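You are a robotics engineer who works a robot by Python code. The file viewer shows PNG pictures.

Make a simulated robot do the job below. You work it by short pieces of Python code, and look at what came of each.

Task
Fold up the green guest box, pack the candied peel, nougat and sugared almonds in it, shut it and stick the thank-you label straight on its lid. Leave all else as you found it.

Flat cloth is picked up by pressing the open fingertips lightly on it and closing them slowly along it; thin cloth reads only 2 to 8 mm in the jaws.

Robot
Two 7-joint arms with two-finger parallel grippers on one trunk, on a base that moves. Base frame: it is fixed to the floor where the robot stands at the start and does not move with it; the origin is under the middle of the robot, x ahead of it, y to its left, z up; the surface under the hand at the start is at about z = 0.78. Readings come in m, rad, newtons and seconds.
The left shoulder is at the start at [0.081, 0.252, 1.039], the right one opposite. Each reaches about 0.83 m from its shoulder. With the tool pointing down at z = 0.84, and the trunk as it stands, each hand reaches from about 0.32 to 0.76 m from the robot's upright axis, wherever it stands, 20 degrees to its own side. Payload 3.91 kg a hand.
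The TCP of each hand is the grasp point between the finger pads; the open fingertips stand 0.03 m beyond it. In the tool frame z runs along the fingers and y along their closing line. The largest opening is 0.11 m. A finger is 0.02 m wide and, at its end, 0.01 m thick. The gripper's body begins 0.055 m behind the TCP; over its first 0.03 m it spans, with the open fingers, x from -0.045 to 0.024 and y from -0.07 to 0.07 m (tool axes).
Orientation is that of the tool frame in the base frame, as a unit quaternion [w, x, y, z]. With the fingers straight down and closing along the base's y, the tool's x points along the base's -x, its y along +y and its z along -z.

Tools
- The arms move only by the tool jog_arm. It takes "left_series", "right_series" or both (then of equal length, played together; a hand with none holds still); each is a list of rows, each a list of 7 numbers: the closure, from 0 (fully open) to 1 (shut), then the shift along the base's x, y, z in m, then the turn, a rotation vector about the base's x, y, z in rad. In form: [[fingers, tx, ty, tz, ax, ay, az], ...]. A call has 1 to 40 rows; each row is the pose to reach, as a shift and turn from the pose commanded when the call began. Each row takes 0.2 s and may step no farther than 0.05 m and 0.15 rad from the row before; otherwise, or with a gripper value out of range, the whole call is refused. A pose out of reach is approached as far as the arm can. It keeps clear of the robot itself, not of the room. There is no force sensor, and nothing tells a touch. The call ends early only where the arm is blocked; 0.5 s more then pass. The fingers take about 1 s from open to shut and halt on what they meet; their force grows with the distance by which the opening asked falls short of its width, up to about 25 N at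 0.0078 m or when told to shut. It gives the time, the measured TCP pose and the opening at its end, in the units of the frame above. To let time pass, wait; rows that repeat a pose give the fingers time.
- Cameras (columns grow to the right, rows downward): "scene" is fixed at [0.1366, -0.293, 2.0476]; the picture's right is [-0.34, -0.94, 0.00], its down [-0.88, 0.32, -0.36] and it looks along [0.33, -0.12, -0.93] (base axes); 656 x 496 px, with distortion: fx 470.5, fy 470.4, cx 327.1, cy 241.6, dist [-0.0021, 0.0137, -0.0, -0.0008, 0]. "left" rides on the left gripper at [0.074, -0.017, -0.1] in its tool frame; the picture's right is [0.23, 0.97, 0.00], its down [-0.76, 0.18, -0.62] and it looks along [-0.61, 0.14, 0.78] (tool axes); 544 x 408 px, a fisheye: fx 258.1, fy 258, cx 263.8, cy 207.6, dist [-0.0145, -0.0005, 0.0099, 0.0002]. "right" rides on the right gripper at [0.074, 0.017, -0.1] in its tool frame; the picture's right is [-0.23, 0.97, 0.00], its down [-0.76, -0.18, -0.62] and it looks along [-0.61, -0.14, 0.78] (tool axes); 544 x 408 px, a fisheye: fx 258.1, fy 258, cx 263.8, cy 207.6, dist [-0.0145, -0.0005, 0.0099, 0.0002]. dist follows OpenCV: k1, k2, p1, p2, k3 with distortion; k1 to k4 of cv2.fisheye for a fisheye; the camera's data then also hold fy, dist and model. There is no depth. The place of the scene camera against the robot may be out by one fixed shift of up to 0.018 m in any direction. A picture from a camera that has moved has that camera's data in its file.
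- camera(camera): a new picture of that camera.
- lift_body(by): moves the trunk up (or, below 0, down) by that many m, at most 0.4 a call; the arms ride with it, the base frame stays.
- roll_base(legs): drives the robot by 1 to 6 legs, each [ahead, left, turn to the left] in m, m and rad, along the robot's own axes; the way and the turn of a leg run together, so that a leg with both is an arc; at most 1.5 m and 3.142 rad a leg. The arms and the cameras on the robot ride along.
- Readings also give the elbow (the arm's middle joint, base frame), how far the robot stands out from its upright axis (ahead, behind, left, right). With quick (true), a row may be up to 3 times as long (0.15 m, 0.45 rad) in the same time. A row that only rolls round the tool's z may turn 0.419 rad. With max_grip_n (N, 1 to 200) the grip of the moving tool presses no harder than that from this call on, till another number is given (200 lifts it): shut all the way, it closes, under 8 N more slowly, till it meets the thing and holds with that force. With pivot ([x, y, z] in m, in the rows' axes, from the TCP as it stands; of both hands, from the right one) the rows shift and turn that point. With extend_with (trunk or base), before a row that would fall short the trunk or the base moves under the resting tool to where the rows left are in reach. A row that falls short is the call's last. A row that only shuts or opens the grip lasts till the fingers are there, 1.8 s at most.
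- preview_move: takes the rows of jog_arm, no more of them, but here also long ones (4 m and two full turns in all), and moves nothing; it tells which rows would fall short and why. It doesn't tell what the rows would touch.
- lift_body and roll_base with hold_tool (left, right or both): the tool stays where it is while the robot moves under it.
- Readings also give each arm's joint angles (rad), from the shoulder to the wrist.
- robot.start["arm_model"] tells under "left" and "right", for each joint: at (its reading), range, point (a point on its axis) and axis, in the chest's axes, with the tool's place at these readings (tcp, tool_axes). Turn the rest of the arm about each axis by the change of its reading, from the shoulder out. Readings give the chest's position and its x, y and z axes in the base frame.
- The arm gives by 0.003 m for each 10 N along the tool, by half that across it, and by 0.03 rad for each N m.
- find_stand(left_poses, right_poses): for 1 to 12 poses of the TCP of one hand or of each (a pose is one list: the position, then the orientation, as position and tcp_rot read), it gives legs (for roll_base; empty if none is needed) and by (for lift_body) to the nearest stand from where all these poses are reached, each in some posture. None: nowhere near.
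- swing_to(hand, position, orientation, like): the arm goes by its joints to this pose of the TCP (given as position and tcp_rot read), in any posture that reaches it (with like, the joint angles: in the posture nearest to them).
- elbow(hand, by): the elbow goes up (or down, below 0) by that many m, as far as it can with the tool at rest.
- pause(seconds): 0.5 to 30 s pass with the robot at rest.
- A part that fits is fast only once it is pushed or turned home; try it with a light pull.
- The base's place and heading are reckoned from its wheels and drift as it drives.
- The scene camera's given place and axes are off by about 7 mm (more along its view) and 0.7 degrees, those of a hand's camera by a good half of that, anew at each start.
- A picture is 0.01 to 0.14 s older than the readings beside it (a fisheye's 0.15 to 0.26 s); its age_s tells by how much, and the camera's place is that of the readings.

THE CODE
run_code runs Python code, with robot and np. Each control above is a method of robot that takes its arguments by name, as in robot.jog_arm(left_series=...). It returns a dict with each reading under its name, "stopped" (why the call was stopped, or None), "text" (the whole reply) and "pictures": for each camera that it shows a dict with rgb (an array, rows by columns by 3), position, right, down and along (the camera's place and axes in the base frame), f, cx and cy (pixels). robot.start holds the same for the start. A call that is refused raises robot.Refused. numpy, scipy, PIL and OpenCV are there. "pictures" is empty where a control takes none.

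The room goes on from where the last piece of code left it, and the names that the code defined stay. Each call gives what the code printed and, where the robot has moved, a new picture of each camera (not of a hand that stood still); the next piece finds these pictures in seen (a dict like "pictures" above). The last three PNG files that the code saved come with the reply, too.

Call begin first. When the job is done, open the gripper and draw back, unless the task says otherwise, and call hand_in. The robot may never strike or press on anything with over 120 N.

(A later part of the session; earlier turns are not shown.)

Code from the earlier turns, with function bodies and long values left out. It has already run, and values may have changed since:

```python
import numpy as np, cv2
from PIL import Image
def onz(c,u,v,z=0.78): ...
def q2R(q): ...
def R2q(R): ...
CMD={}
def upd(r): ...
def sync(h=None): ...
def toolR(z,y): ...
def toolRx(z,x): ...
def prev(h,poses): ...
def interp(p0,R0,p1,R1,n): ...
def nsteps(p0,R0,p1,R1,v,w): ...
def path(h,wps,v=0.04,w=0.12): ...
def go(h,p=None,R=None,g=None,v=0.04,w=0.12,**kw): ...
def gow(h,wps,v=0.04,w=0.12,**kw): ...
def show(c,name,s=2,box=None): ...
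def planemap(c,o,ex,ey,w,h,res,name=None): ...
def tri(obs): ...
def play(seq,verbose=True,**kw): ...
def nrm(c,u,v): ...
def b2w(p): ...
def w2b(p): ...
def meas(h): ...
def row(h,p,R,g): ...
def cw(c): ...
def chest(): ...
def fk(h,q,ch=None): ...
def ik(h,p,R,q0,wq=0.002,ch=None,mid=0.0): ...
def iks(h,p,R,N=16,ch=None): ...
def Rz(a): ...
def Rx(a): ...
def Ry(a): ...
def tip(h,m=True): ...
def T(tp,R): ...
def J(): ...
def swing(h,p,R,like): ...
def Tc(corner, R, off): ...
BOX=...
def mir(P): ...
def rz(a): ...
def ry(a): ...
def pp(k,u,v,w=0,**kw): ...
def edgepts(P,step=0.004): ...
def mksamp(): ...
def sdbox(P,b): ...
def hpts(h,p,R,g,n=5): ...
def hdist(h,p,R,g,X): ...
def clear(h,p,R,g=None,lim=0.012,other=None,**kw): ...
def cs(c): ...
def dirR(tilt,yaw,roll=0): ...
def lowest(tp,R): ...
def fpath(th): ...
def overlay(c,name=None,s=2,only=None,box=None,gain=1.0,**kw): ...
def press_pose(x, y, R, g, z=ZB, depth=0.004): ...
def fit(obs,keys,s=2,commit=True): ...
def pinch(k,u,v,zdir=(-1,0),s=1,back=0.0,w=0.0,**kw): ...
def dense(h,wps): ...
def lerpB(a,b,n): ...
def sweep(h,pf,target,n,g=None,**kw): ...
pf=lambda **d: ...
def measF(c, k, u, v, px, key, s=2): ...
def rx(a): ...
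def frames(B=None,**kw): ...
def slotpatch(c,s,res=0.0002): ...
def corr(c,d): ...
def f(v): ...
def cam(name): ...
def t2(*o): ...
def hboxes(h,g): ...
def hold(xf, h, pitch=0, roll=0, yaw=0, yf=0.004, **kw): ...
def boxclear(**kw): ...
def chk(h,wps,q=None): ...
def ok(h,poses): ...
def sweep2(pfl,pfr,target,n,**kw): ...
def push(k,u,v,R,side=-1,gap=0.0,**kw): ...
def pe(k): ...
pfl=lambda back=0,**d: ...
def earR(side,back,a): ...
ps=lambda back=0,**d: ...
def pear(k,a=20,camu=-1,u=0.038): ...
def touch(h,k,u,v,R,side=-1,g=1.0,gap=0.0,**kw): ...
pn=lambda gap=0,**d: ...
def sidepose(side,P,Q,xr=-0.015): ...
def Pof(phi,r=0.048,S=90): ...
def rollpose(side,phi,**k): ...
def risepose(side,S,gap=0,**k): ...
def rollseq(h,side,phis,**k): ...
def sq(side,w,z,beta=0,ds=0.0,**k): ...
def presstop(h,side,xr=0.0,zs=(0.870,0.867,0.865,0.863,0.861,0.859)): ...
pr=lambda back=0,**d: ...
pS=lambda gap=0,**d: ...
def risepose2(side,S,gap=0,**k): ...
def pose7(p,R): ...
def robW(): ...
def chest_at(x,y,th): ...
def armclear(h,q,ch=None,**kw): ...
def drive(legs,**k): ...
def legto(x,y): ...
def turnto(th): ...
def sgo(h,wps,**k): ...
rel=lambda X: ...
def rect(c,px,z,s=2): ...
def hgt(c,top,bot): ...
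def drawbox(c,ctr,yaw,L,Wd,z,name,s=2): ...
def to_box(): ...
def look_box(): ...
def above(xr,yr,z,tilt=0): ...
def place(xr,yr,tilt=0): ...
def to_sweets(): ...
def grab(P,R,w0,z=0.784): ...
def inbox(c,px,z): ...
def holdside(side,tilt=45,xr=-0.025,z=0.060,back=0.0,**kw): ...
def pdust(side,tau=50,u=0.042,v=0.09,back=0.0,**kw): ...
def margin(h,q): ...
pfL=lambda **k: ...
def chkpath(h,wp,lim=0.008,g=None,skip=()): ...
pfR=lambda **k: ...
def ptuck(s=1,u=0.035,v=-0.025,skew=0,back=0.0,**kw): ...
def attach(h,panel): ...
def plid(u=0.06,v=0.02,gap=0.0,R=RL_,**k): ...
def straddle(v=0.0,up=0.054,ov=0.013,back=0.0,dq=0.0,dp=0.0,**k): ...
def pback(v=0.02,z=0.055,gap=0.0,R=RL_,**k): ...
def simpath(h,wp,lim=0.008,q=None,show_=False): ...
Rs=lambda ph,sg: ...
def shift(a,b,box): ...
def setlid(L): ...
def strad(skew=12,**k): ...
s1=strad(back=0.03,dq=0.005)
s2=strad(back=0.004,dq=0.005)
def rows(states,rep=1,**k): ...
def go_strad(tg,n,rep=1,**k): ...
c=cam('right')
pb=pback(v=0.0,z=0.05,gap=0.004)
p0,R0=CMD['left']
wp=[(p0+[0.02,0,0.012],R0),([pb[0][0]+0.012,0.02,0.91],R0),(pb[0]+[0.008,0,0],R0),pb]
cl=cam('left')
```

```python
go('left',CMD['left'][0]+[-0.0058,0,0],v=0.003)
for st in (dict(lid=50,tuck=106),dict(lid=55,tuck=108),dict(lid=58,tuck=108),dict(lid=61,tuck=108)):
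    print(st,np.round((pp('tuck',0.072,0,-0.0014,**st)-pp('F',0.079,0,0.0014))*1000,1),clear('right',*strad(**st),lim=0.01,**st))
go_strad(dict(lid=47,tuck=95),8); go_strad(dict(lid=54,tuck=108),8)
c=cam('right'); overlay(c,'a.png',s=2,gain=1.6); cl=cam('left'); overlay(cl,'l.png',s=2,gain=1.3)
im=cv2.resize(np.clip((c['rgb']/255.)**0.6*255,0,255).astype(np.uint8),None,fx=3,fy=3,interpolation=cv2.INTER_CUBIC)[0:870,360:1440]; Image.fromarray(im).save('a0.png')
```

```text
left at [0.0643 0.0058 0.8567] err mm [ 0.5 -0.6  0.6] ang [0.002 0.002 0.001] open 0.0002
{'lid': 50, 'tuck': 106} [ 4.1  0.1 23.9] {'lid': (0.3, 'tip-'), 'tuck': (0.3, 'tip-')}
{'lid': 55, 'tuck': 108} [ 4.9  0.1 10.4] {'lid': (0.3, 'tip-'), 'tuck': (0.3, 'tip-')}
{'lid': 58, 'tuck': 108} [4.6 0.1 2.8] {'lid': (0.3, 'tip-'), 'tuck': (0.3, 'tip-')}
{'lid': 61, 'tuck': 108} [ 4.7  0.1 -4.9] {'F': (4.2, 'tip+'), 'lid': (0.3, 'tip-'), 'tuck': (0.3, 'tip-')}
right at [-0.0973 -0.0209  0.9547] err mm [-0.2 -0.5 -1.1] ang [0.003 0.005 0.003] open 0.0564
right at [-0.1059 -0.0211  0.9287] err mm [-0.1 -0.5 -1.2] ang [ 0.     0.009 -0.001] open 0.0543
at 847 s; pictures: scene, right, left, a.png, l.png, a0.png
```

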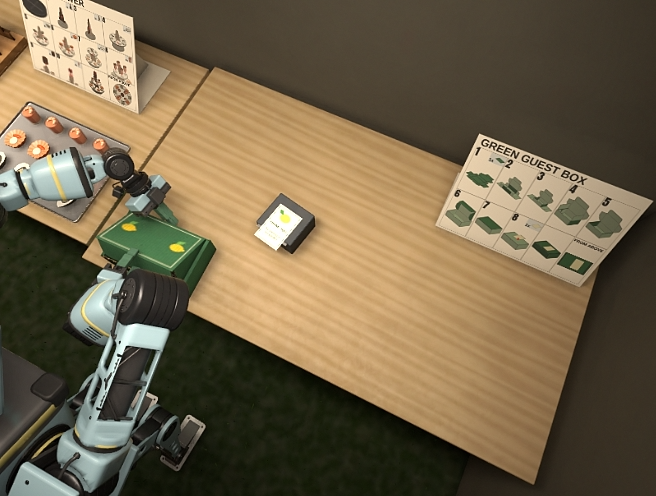

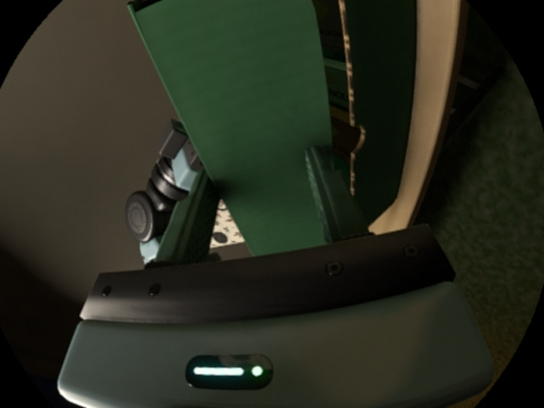

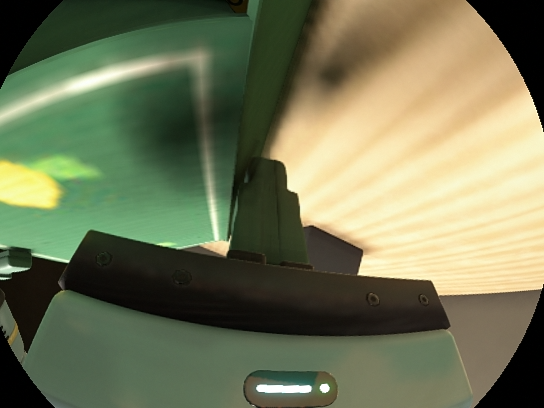

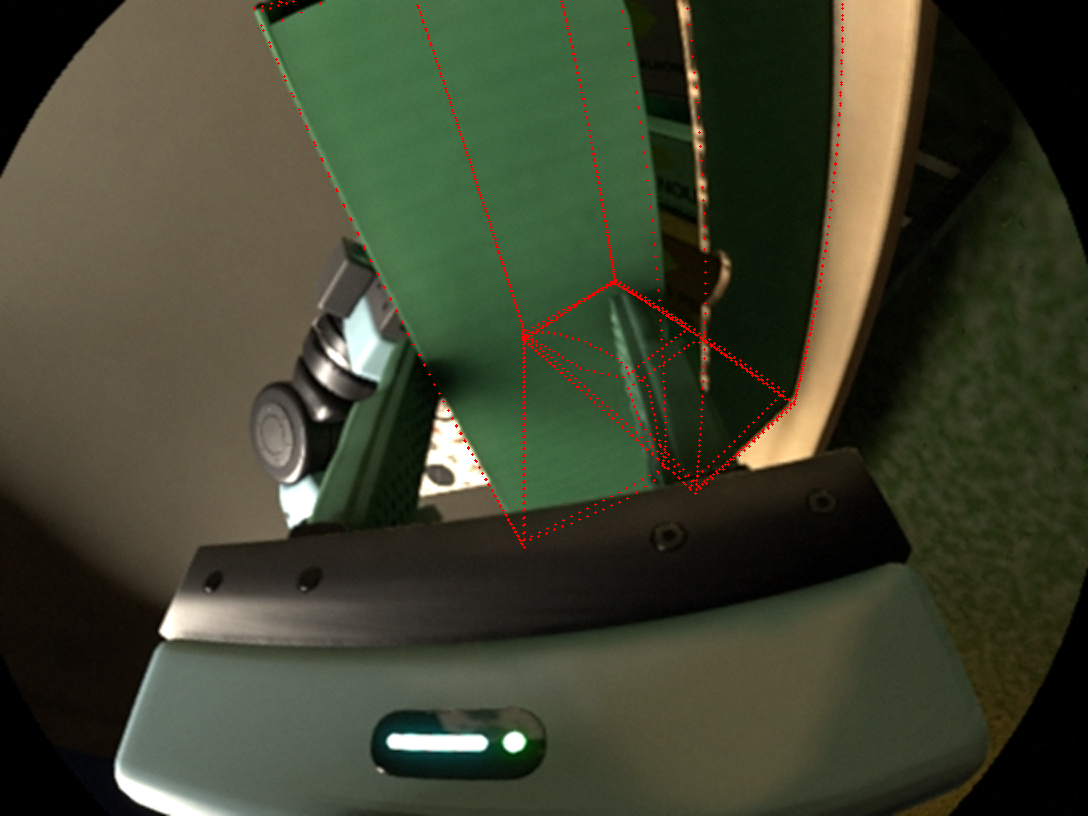

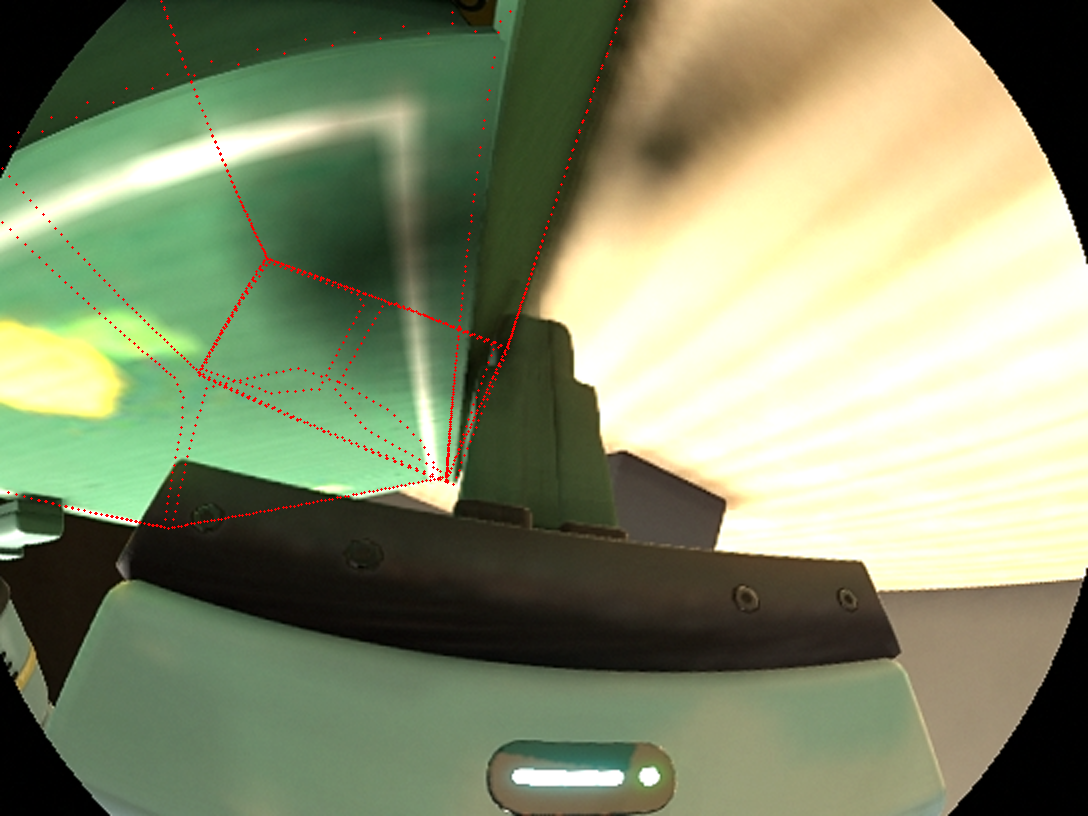

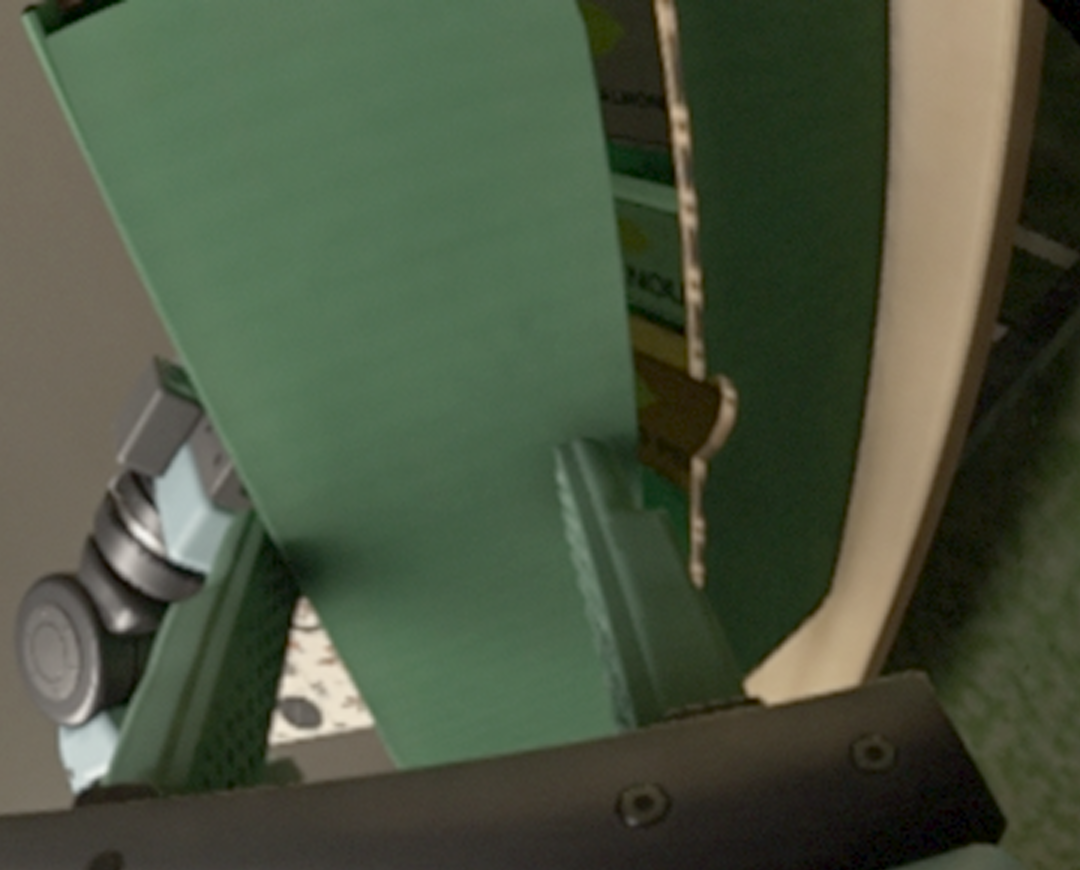

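```python
def bright(c,name,s=3,box=(120,0,480,290),gam=0.6):
    im=cv2.resize(np.clip((c['rgb']/255.)**gam*255,0,255).astype(np.uint8),None,fx=s,fy=s,interpolation=cv2.INTER_CUBIC)[box[1]*s:box[3]*s,box[0]*s:box[2]*s]; Image.fromarray(im).save(name)
go_strad(dict(lid=57.5,tuck=109),5)
c=cam('right'); bright(c,'a0.png')
go_strad(dict(lid=61,tuck=109),5)
c=cam('right'); bright(c,'a1.png'); overlay(c,'a.png',s=2,gain=1.6)
```

```text
right at [-0.1103 -0.0217  0.9213] err mm [-0.7 -1.1  1.3] ang [ 0.005  0.005 -0.002] open 0.0543
right at [-0.1133 -0.0208  0.9106] err mm [-0.4 -0.1  0.3] ang [-0.005  0.006  0.001] open 0.0543
at 849 s; pictures: scene, right, a0.png, a1.png, a.png
```

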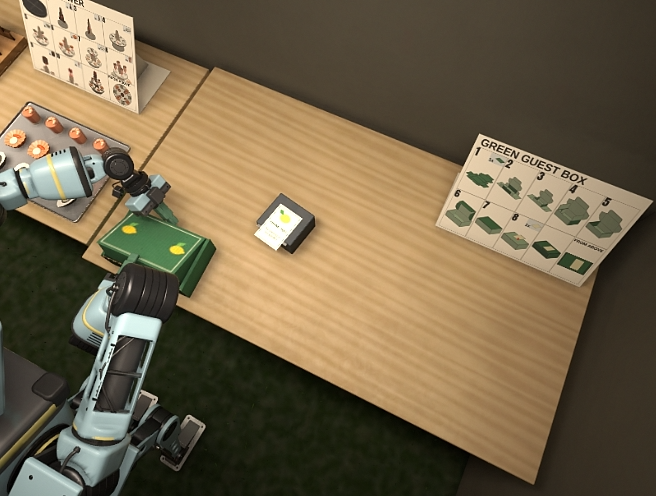

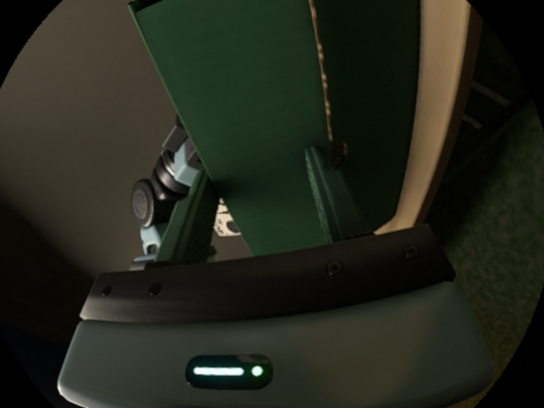

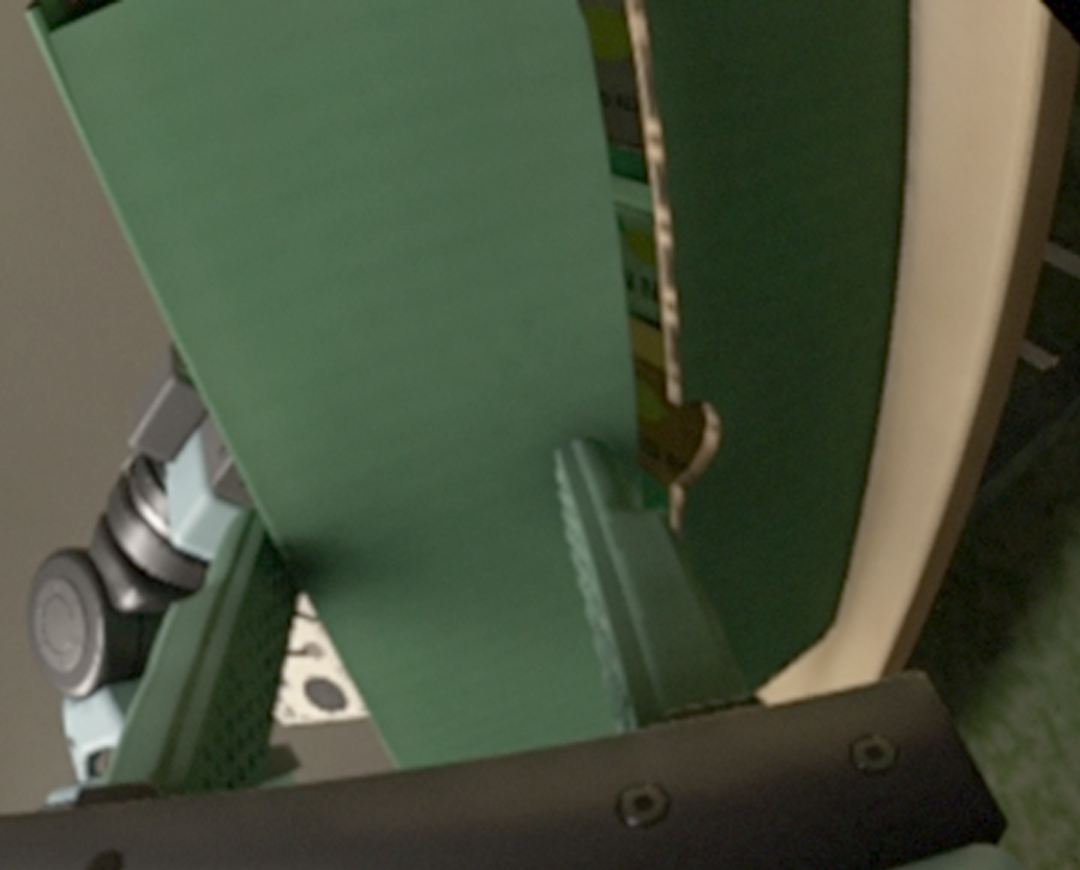

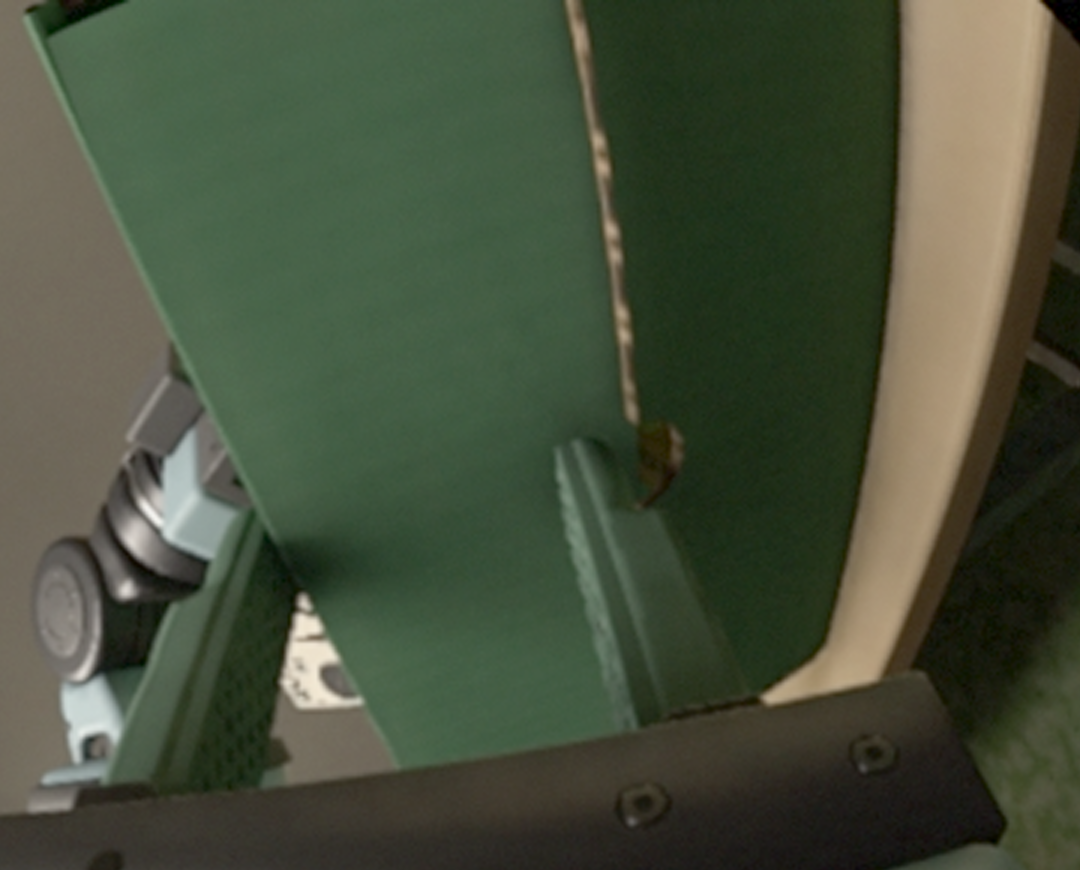

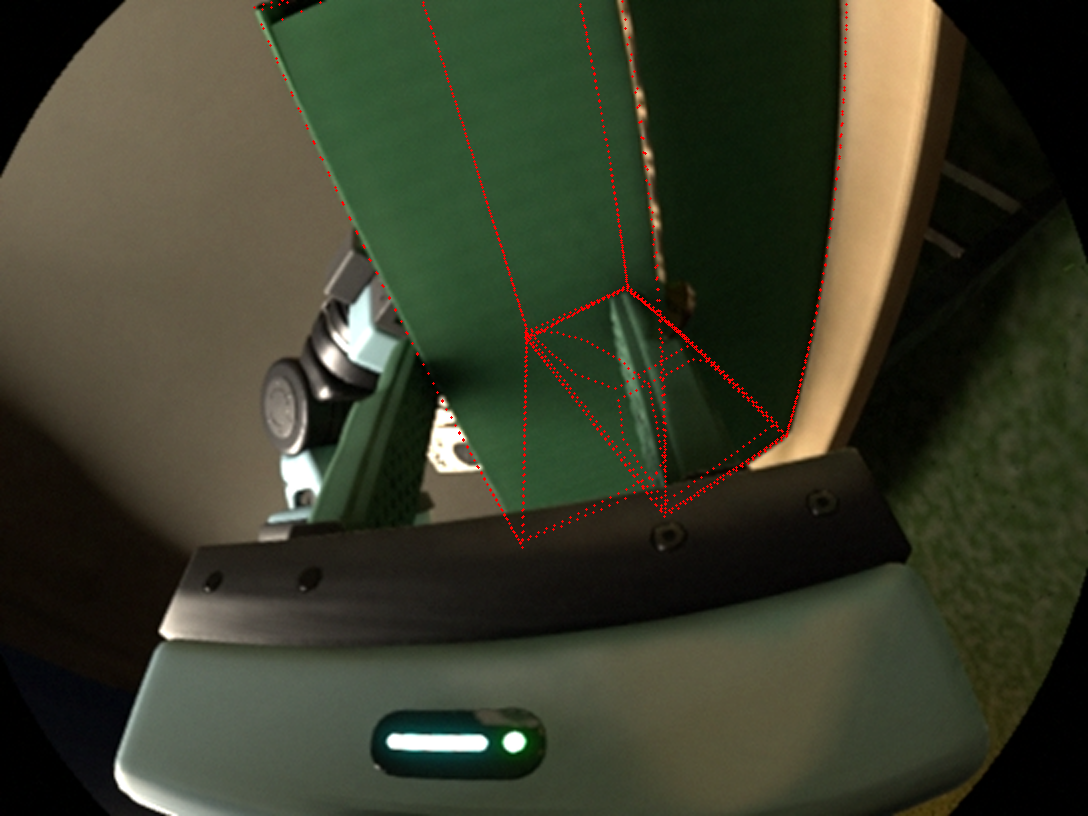

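```python
go_strad(dict(lid=63,tuck=109),3)
p_,R_,g_=straddle(); pitch0=np.degrees(np.arcsin(-R_.apply([0,0,1])[2])); print('pitch',pitch0)
pfix=strad(); Qw=p_+R_.apply([0,-(1-g_)*0.055,0.03]); o,Rk=frames()['lid']; Ql=Rk.T@(Qw-o); print('Q in lid',Ql)
def ptop(pitch,**k):
    o,Rk=frames(**k)['lid']; Q=o+Rk@Ql; M=Rz(BOX['yaw'])*Ry(pitch-pitch0)*Rz(-BOX['yaw'])
    return Q+M.apply(pfix[0]-Qw),M*pfix[1],pfix[2]
plan=[(63,pitch0+4),(63.3,pitch0+8),(63.8,pitch0+12),(64.5,pitch0+16),(65.5,44),(67,47),(69,50)]
for l,pt in plan+[(78,52),(87,52),(90,52)]: print(l,round(pt),clear('right',*ptop(pt,lid=l),lim=0.008,lid=l,tuck=min(106,106-(l-63)*0.6)))
assert ok('right',[ptop(pt,lid=l)[:2] for l,pt in plan+[(78,52),(90,52)]])
seq=[]
for l,pt in plan: seq+=[ptop(pt,lid=l)]*2
play({'right':seq}); BOX.update(lid=69,tuck=103)
c=cam('right'); bright(c,'a1.png'); overlay(c,'a.png',s=2,gain=1.6)
```

```text
right at [-0.115  -0.0209  0.905 ] err mm [-0.5 -0.1  0.4] ang [0.001 0.    0.002] open 0.0543
pitch 20.879668752579654
Q in lid [ 0.1361  0.     -0.0023]
63 25 {'F': (-0.3, 'tip+'), 'lid': (1.1, 'tip-'), 'tuck': (1.2, 'tip-')}
63.3 29 {'F': (2.0, 'tip+'), 'lid': (1.2, 'tip-'), 'tuck': (2.2, 'tip-')}
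63.8 33 {'F': (6.3, 'tip+'), 'lid': (1.3, 'tip-'), 'tuck': (3.2, 'tip-')}
64.5 37 {'lid': (1.4, 'tip-'), 'tuck': (4.2, 'tip-')}
65.5 44 {'lid': (1.4, 'tip-'), 'tuck': (5.8, 'tip-')}
67 47 {'lid': (1.5, 'tip-'), 'tuck': (6.7, 'tip-')}
69 50 {'lid': (1.5, 'tip-'), 'tuck': (7.6, 'tip-')}
78 52 {'lid': (1.6, 'tip-')}
87 52 {'lid': (1.7, 'tip-')}
90 52 {'lid': (1.7, 'tip-')}
right at [-0.1212 -0.0216  0.913 ] err mm [ 0.7 -0.6  0.8] ang [-0.001 -0.007 -0.002] open 0.0543
at 853 s; pictures: scene, right, a1.png, a.png
```

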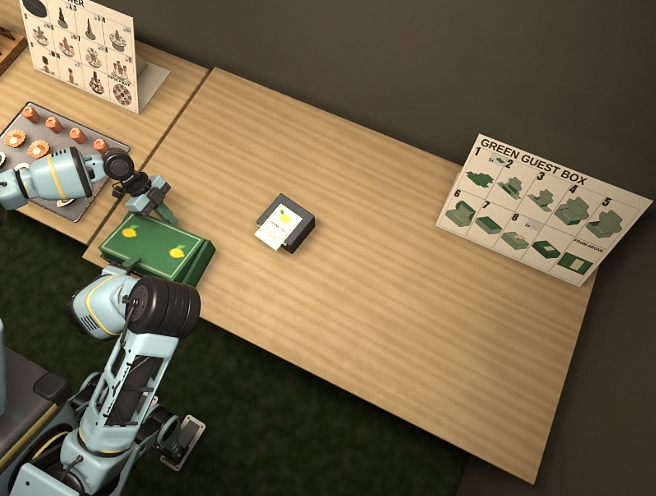

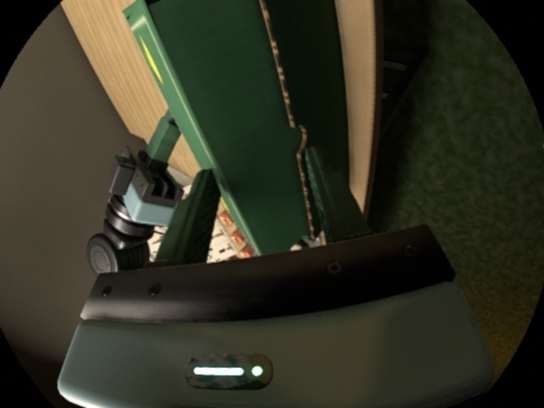

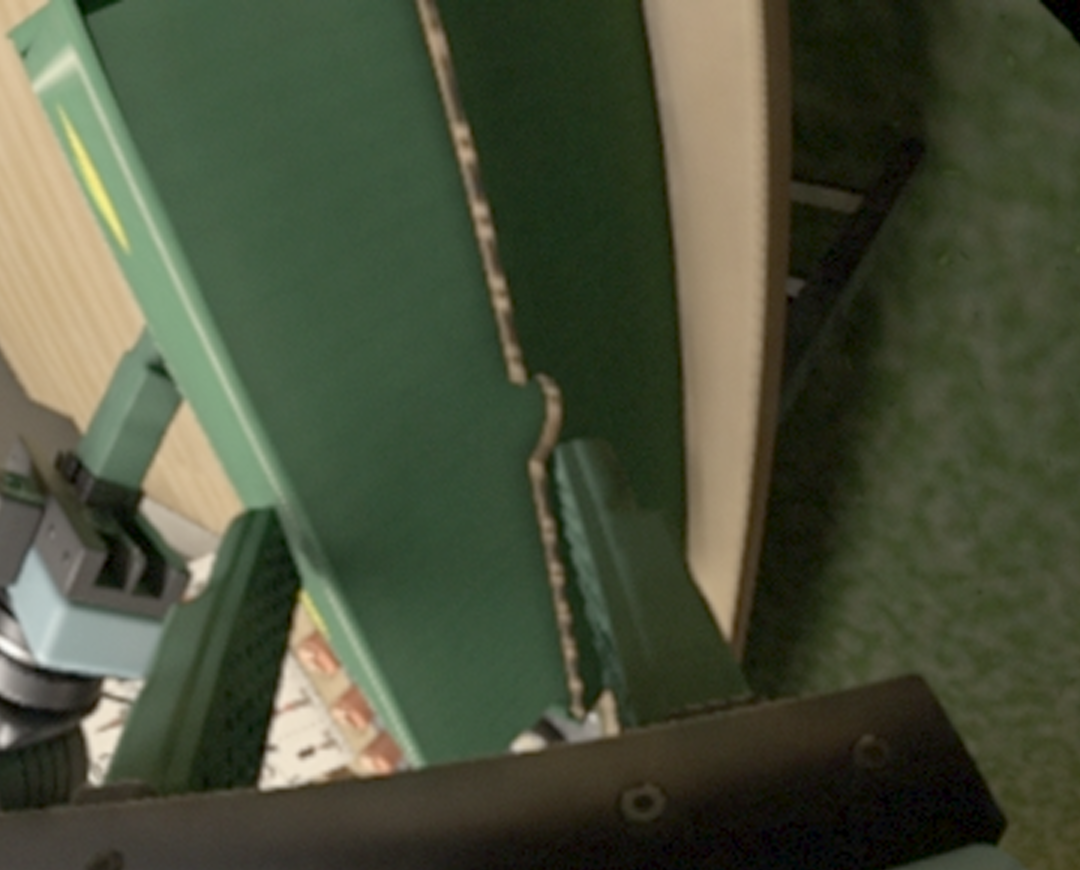

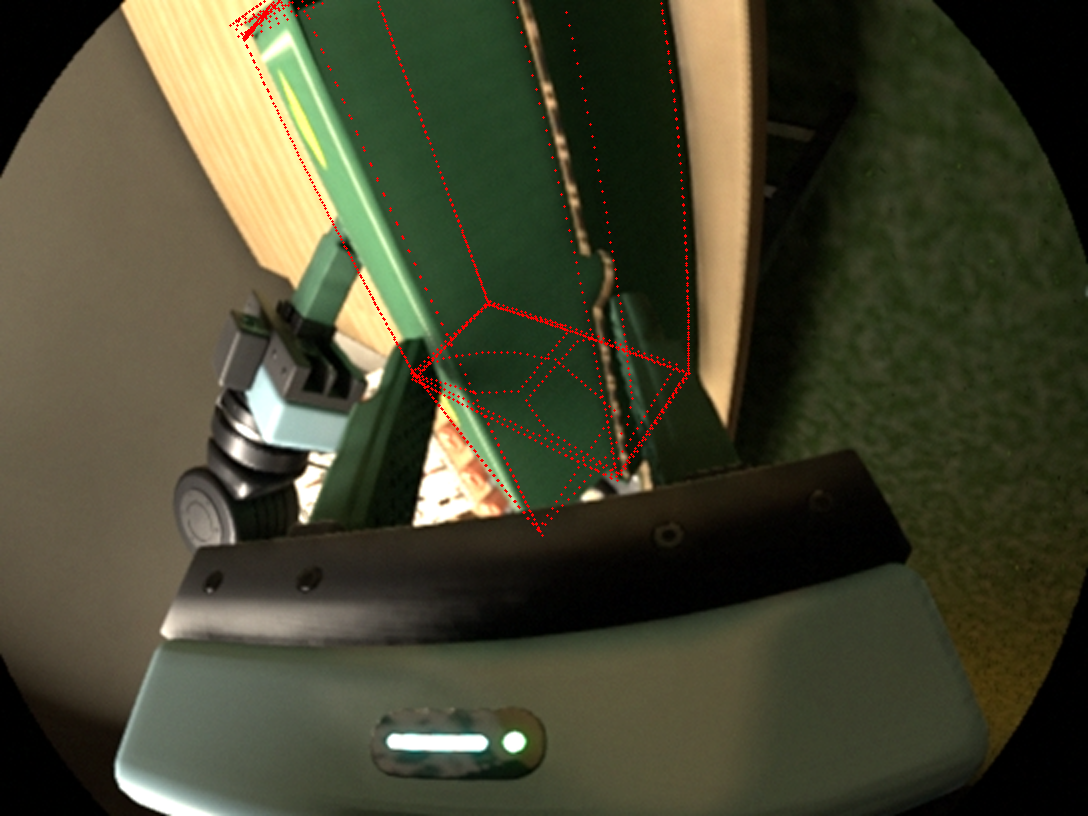

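```python
p0,R0=CMD['left']
wp=[(p0+[0.012,0,0],R0),(p0+[0.015,0.04,0.07],R0),([0.04,0.17,0.95],dirR(40,-90)),([-0.01,0.19,0.905],dirR(50,-90))]
simpath('left',wp,lim=0.004); sgo('left',wp,v=0.02)
cl=cam('left'); overlay(cl,'l0.png',s=2,gain=1.2)
play({'right':[ptop(52,lid=l) for l in np.arange(70,83.1,1)]}); BOX.update(lid=83,tuck=94)
cl=cam('left'); overlay(cl,'l.png',s=2,gain=1.2); c=cam('right'); bright(c,'a1.png')
```

```text
worst joint margin 0.57
left at [-0.0099  0.1908  0.9056] err mm [0.1 0.8 0.6] ang [0.002 0.003 0.002] open 0.0002
right at [-0.1297 -0.0214  0.8811] err mm [-1.  -0.3 -0.1] ang [-0.002 -0.    -0.002] open 0.0543
at 860 s; pictures: scene, right, left, l0.png, l.png, a1.png
```

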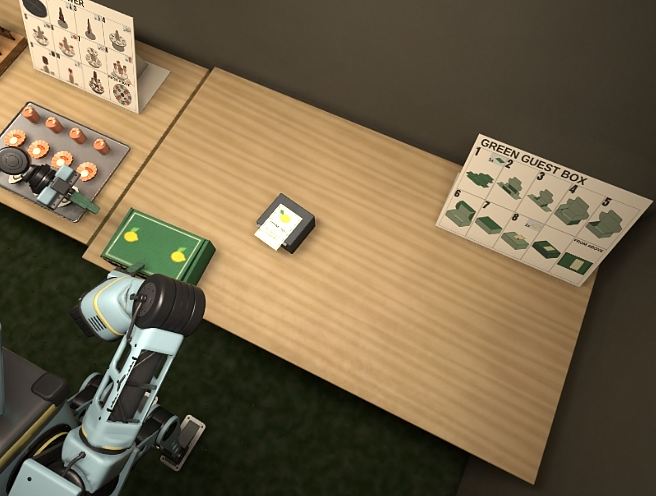

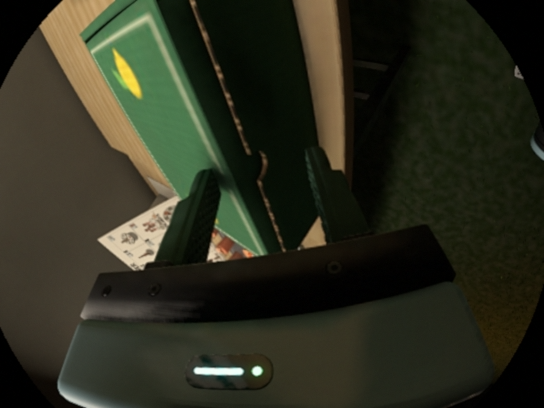

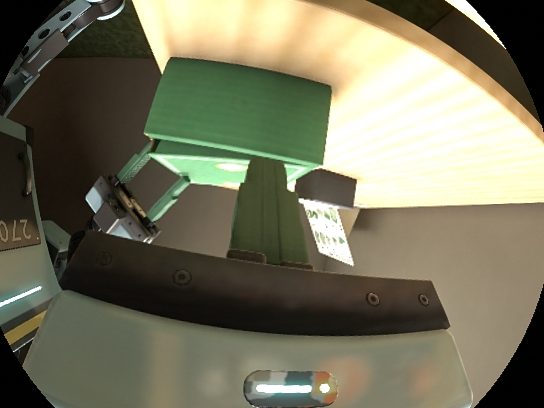

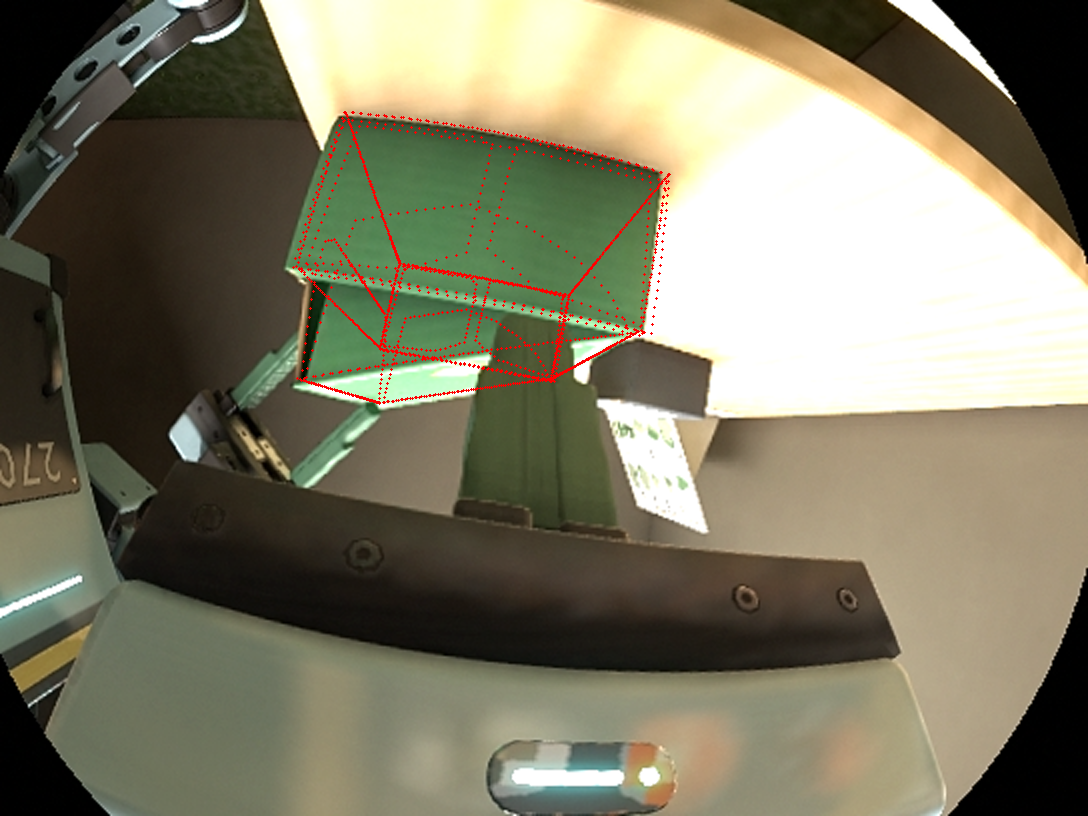

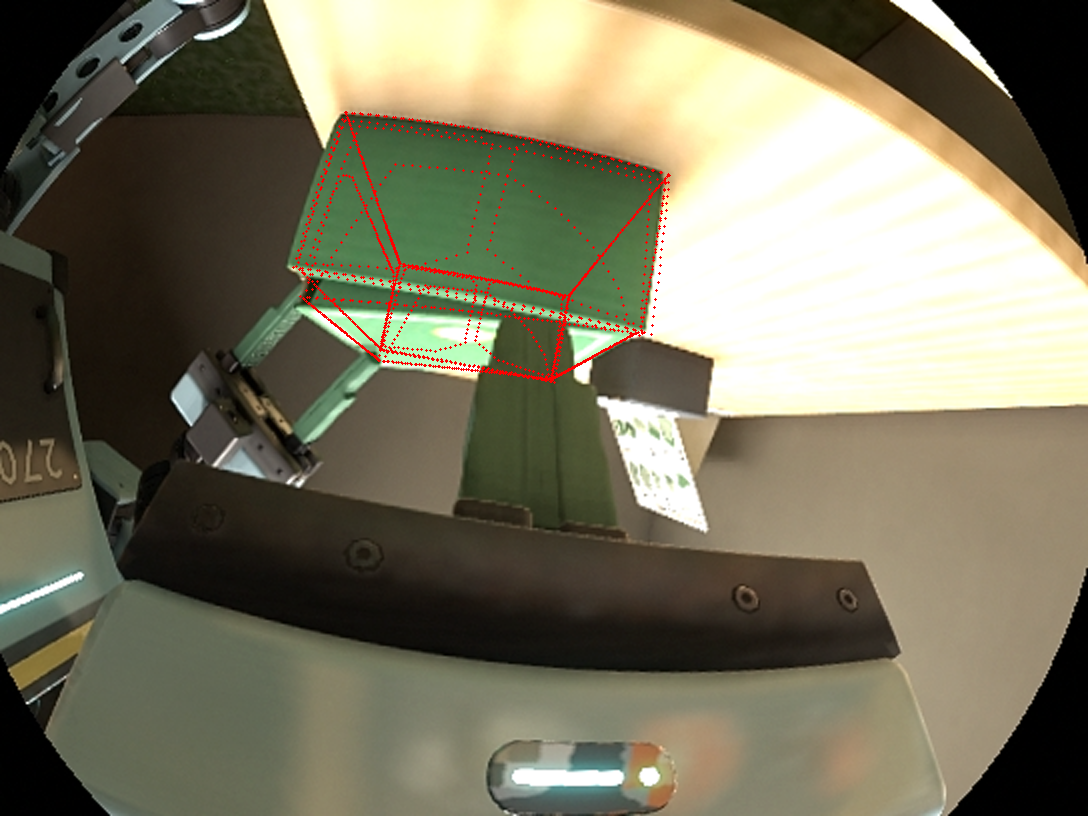

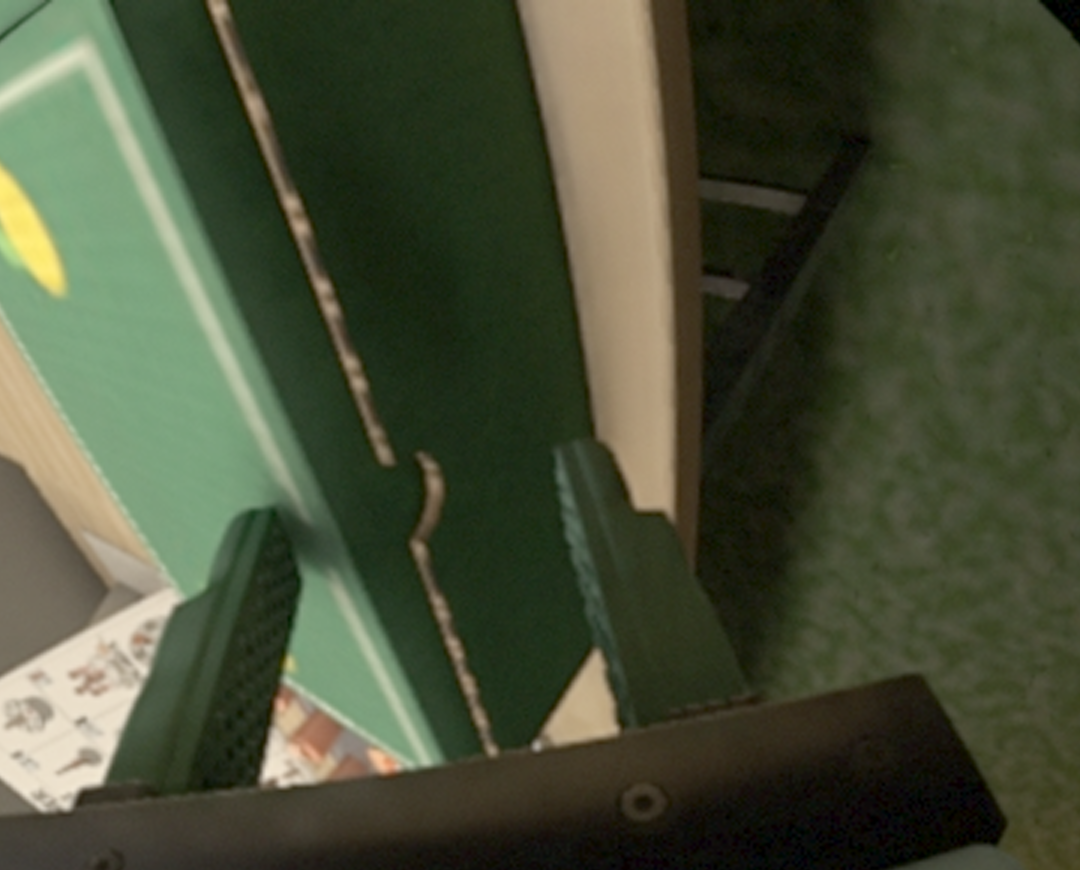

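```python
for l in (84.5,86,87,88,89,90,91):
    play({'right':[ptop(52,lid=l)]*2},verbose=False); e=(meas('right')[0]-CMD['right'][0])*1000; a=(meas('right')[1]*CMD['right'][1].inv()).as_rotvec()
    print(l,np.round(e,1),np.round(a,3))
    if e[2]>2.2 or abs(a[1])>0.025: break
BOX.update(lid=min(l,89),tuck=90)
cl=cam('left'); overlay(cl,'l.png',s=4,box=(120,40,360,210),gain=1.0); show(cl,'l0.png',4,box=(120,40,360,210)); c=cam('right'); bright(c,'a1.png',box=(60,0,420,290))
```

```text
84.5 [ 1.5 -1.  -1.6] [-0.001  0.    -0.004]
86 [-0.  -0.4  0.4] [-0.001  0.    -0.004]
87 [ 0.9 -0.3 -0.8] [-0.002 -0.    -0.002]
88 [ 0.  -0.7  0. ] [-0.002 -0.    -0.002]
89 [ 0.6 -0.5 -0.2] [-0.002 -0.    -0.002]
90 [ 0.1 -1.1  0.4] [ 0.002 -0.002 -0.001]
91 [ 0.7 -0.1  1.1] [ 0.004 -0.004 -0.002]
at 864 s; pictures: scene, right, l.png, l0.png, a1.png
```

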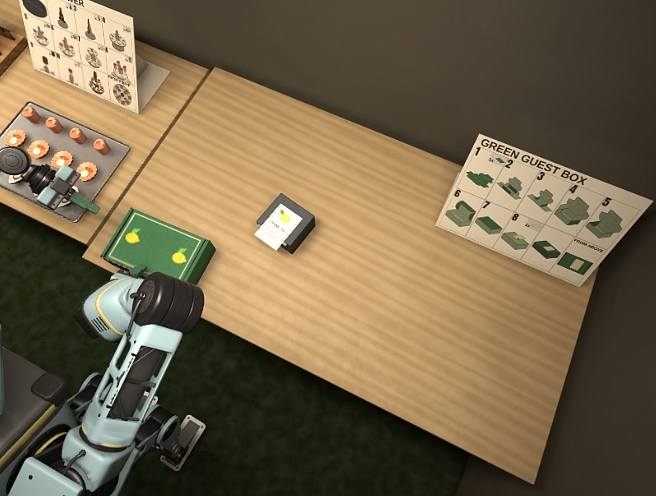

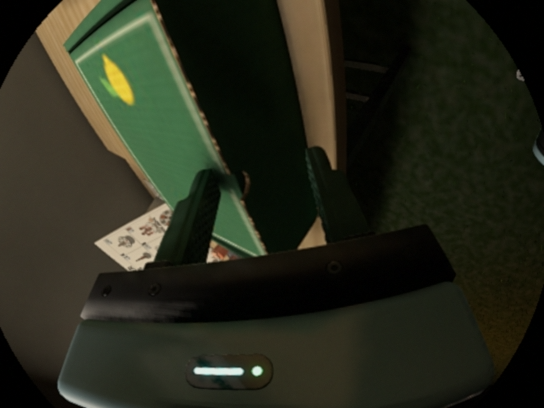

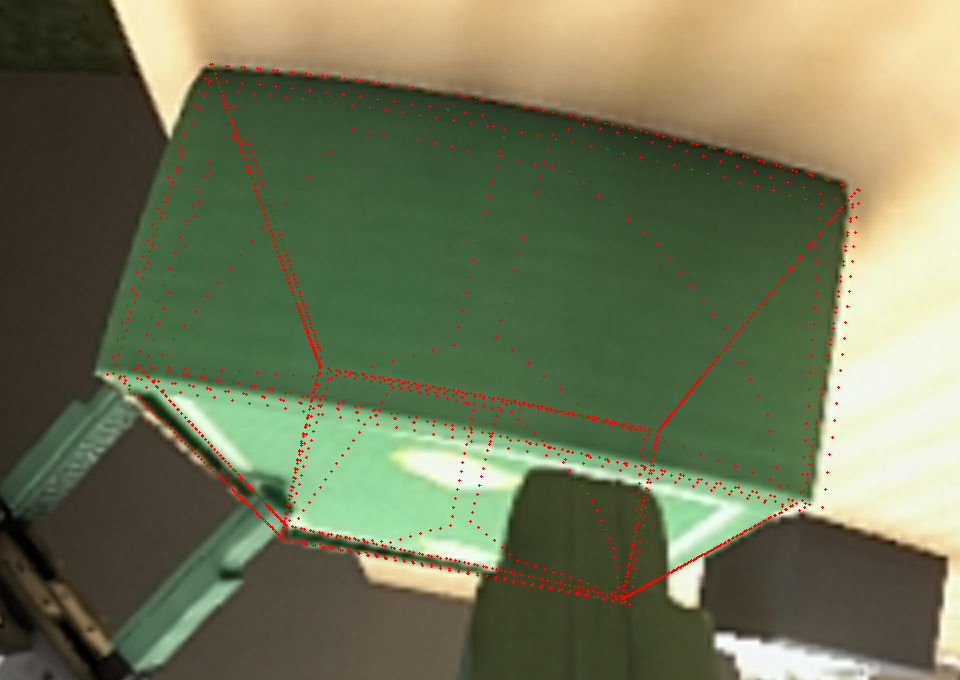

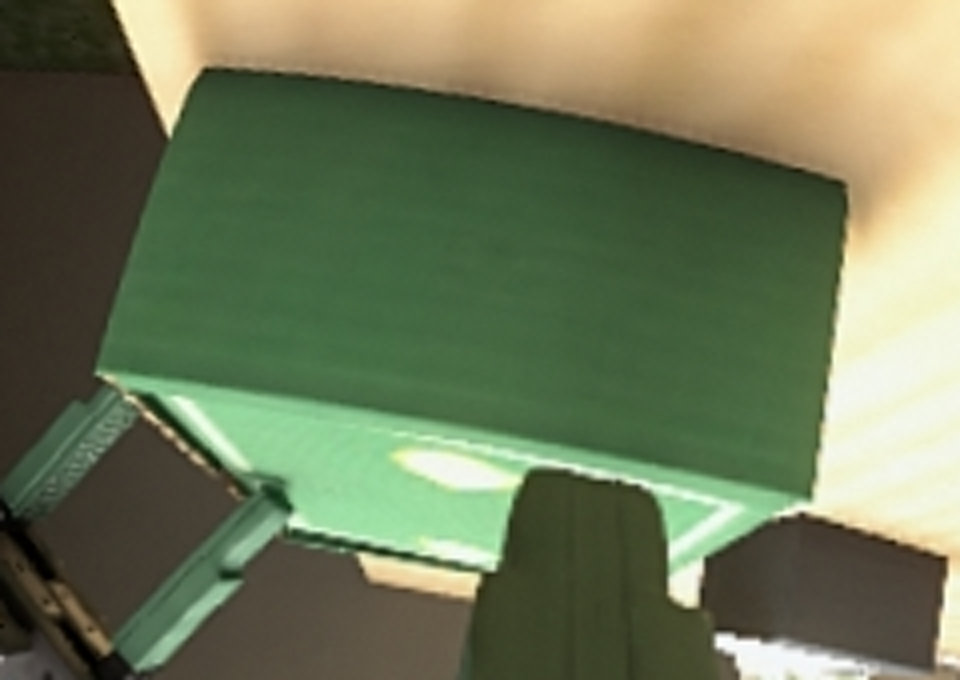

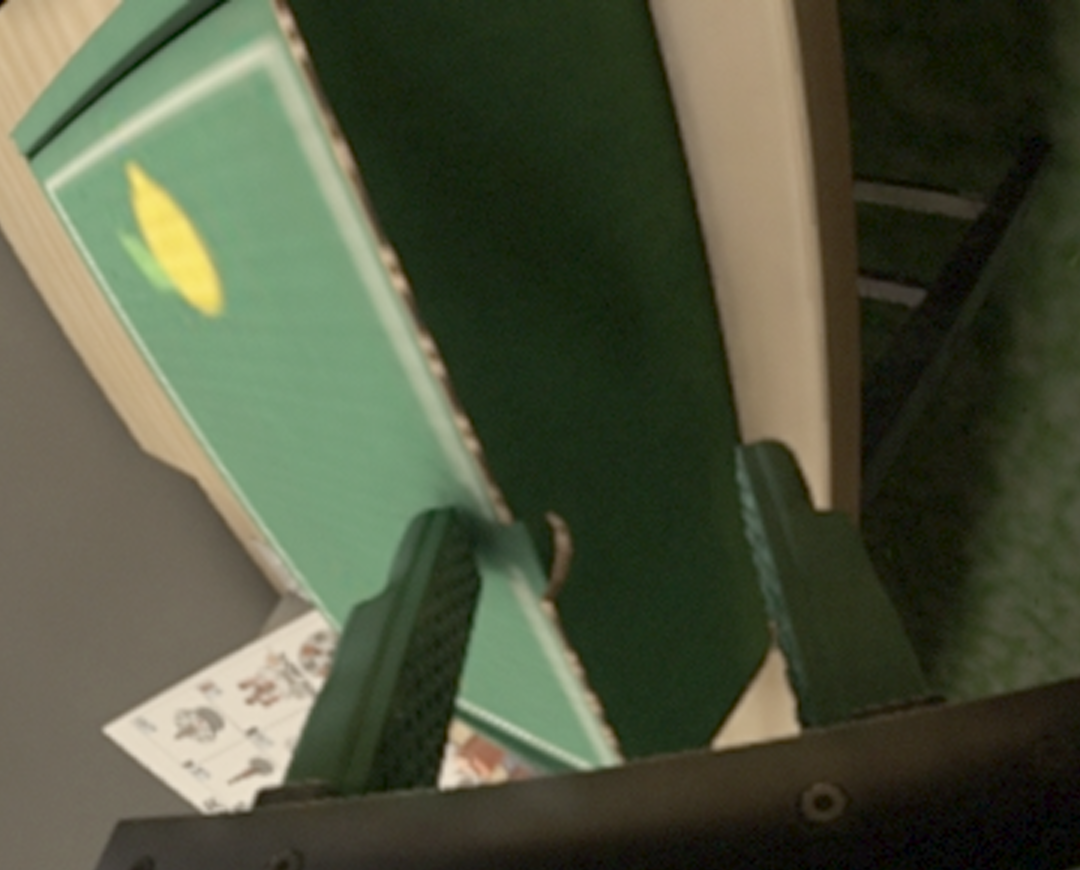

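```python
play({'right':[ptop(52,lid=l) for l in (90,89,88,87,86,85,84,83,82,80,78)]})
cA=cam('left'); show(cA,'l0.png',4,box=(120,40,360,210))
upd(robot.pause(seconds=8)); cl=cam('left'); show(cl,'l.png',4,box=(120,40,360,210)); c=cam('right'); bright(c,'a1.png',box=(60,0,420,290))
```

```text
right at [-0.1261 -0.0203  0.8928] err mm [ 1.   0.7 -0.2] ang [ 0.001  0.003 -0.001] open 0.0542
at 875 s; pictures: scene, right, l0.png, l.png, a1.png
```

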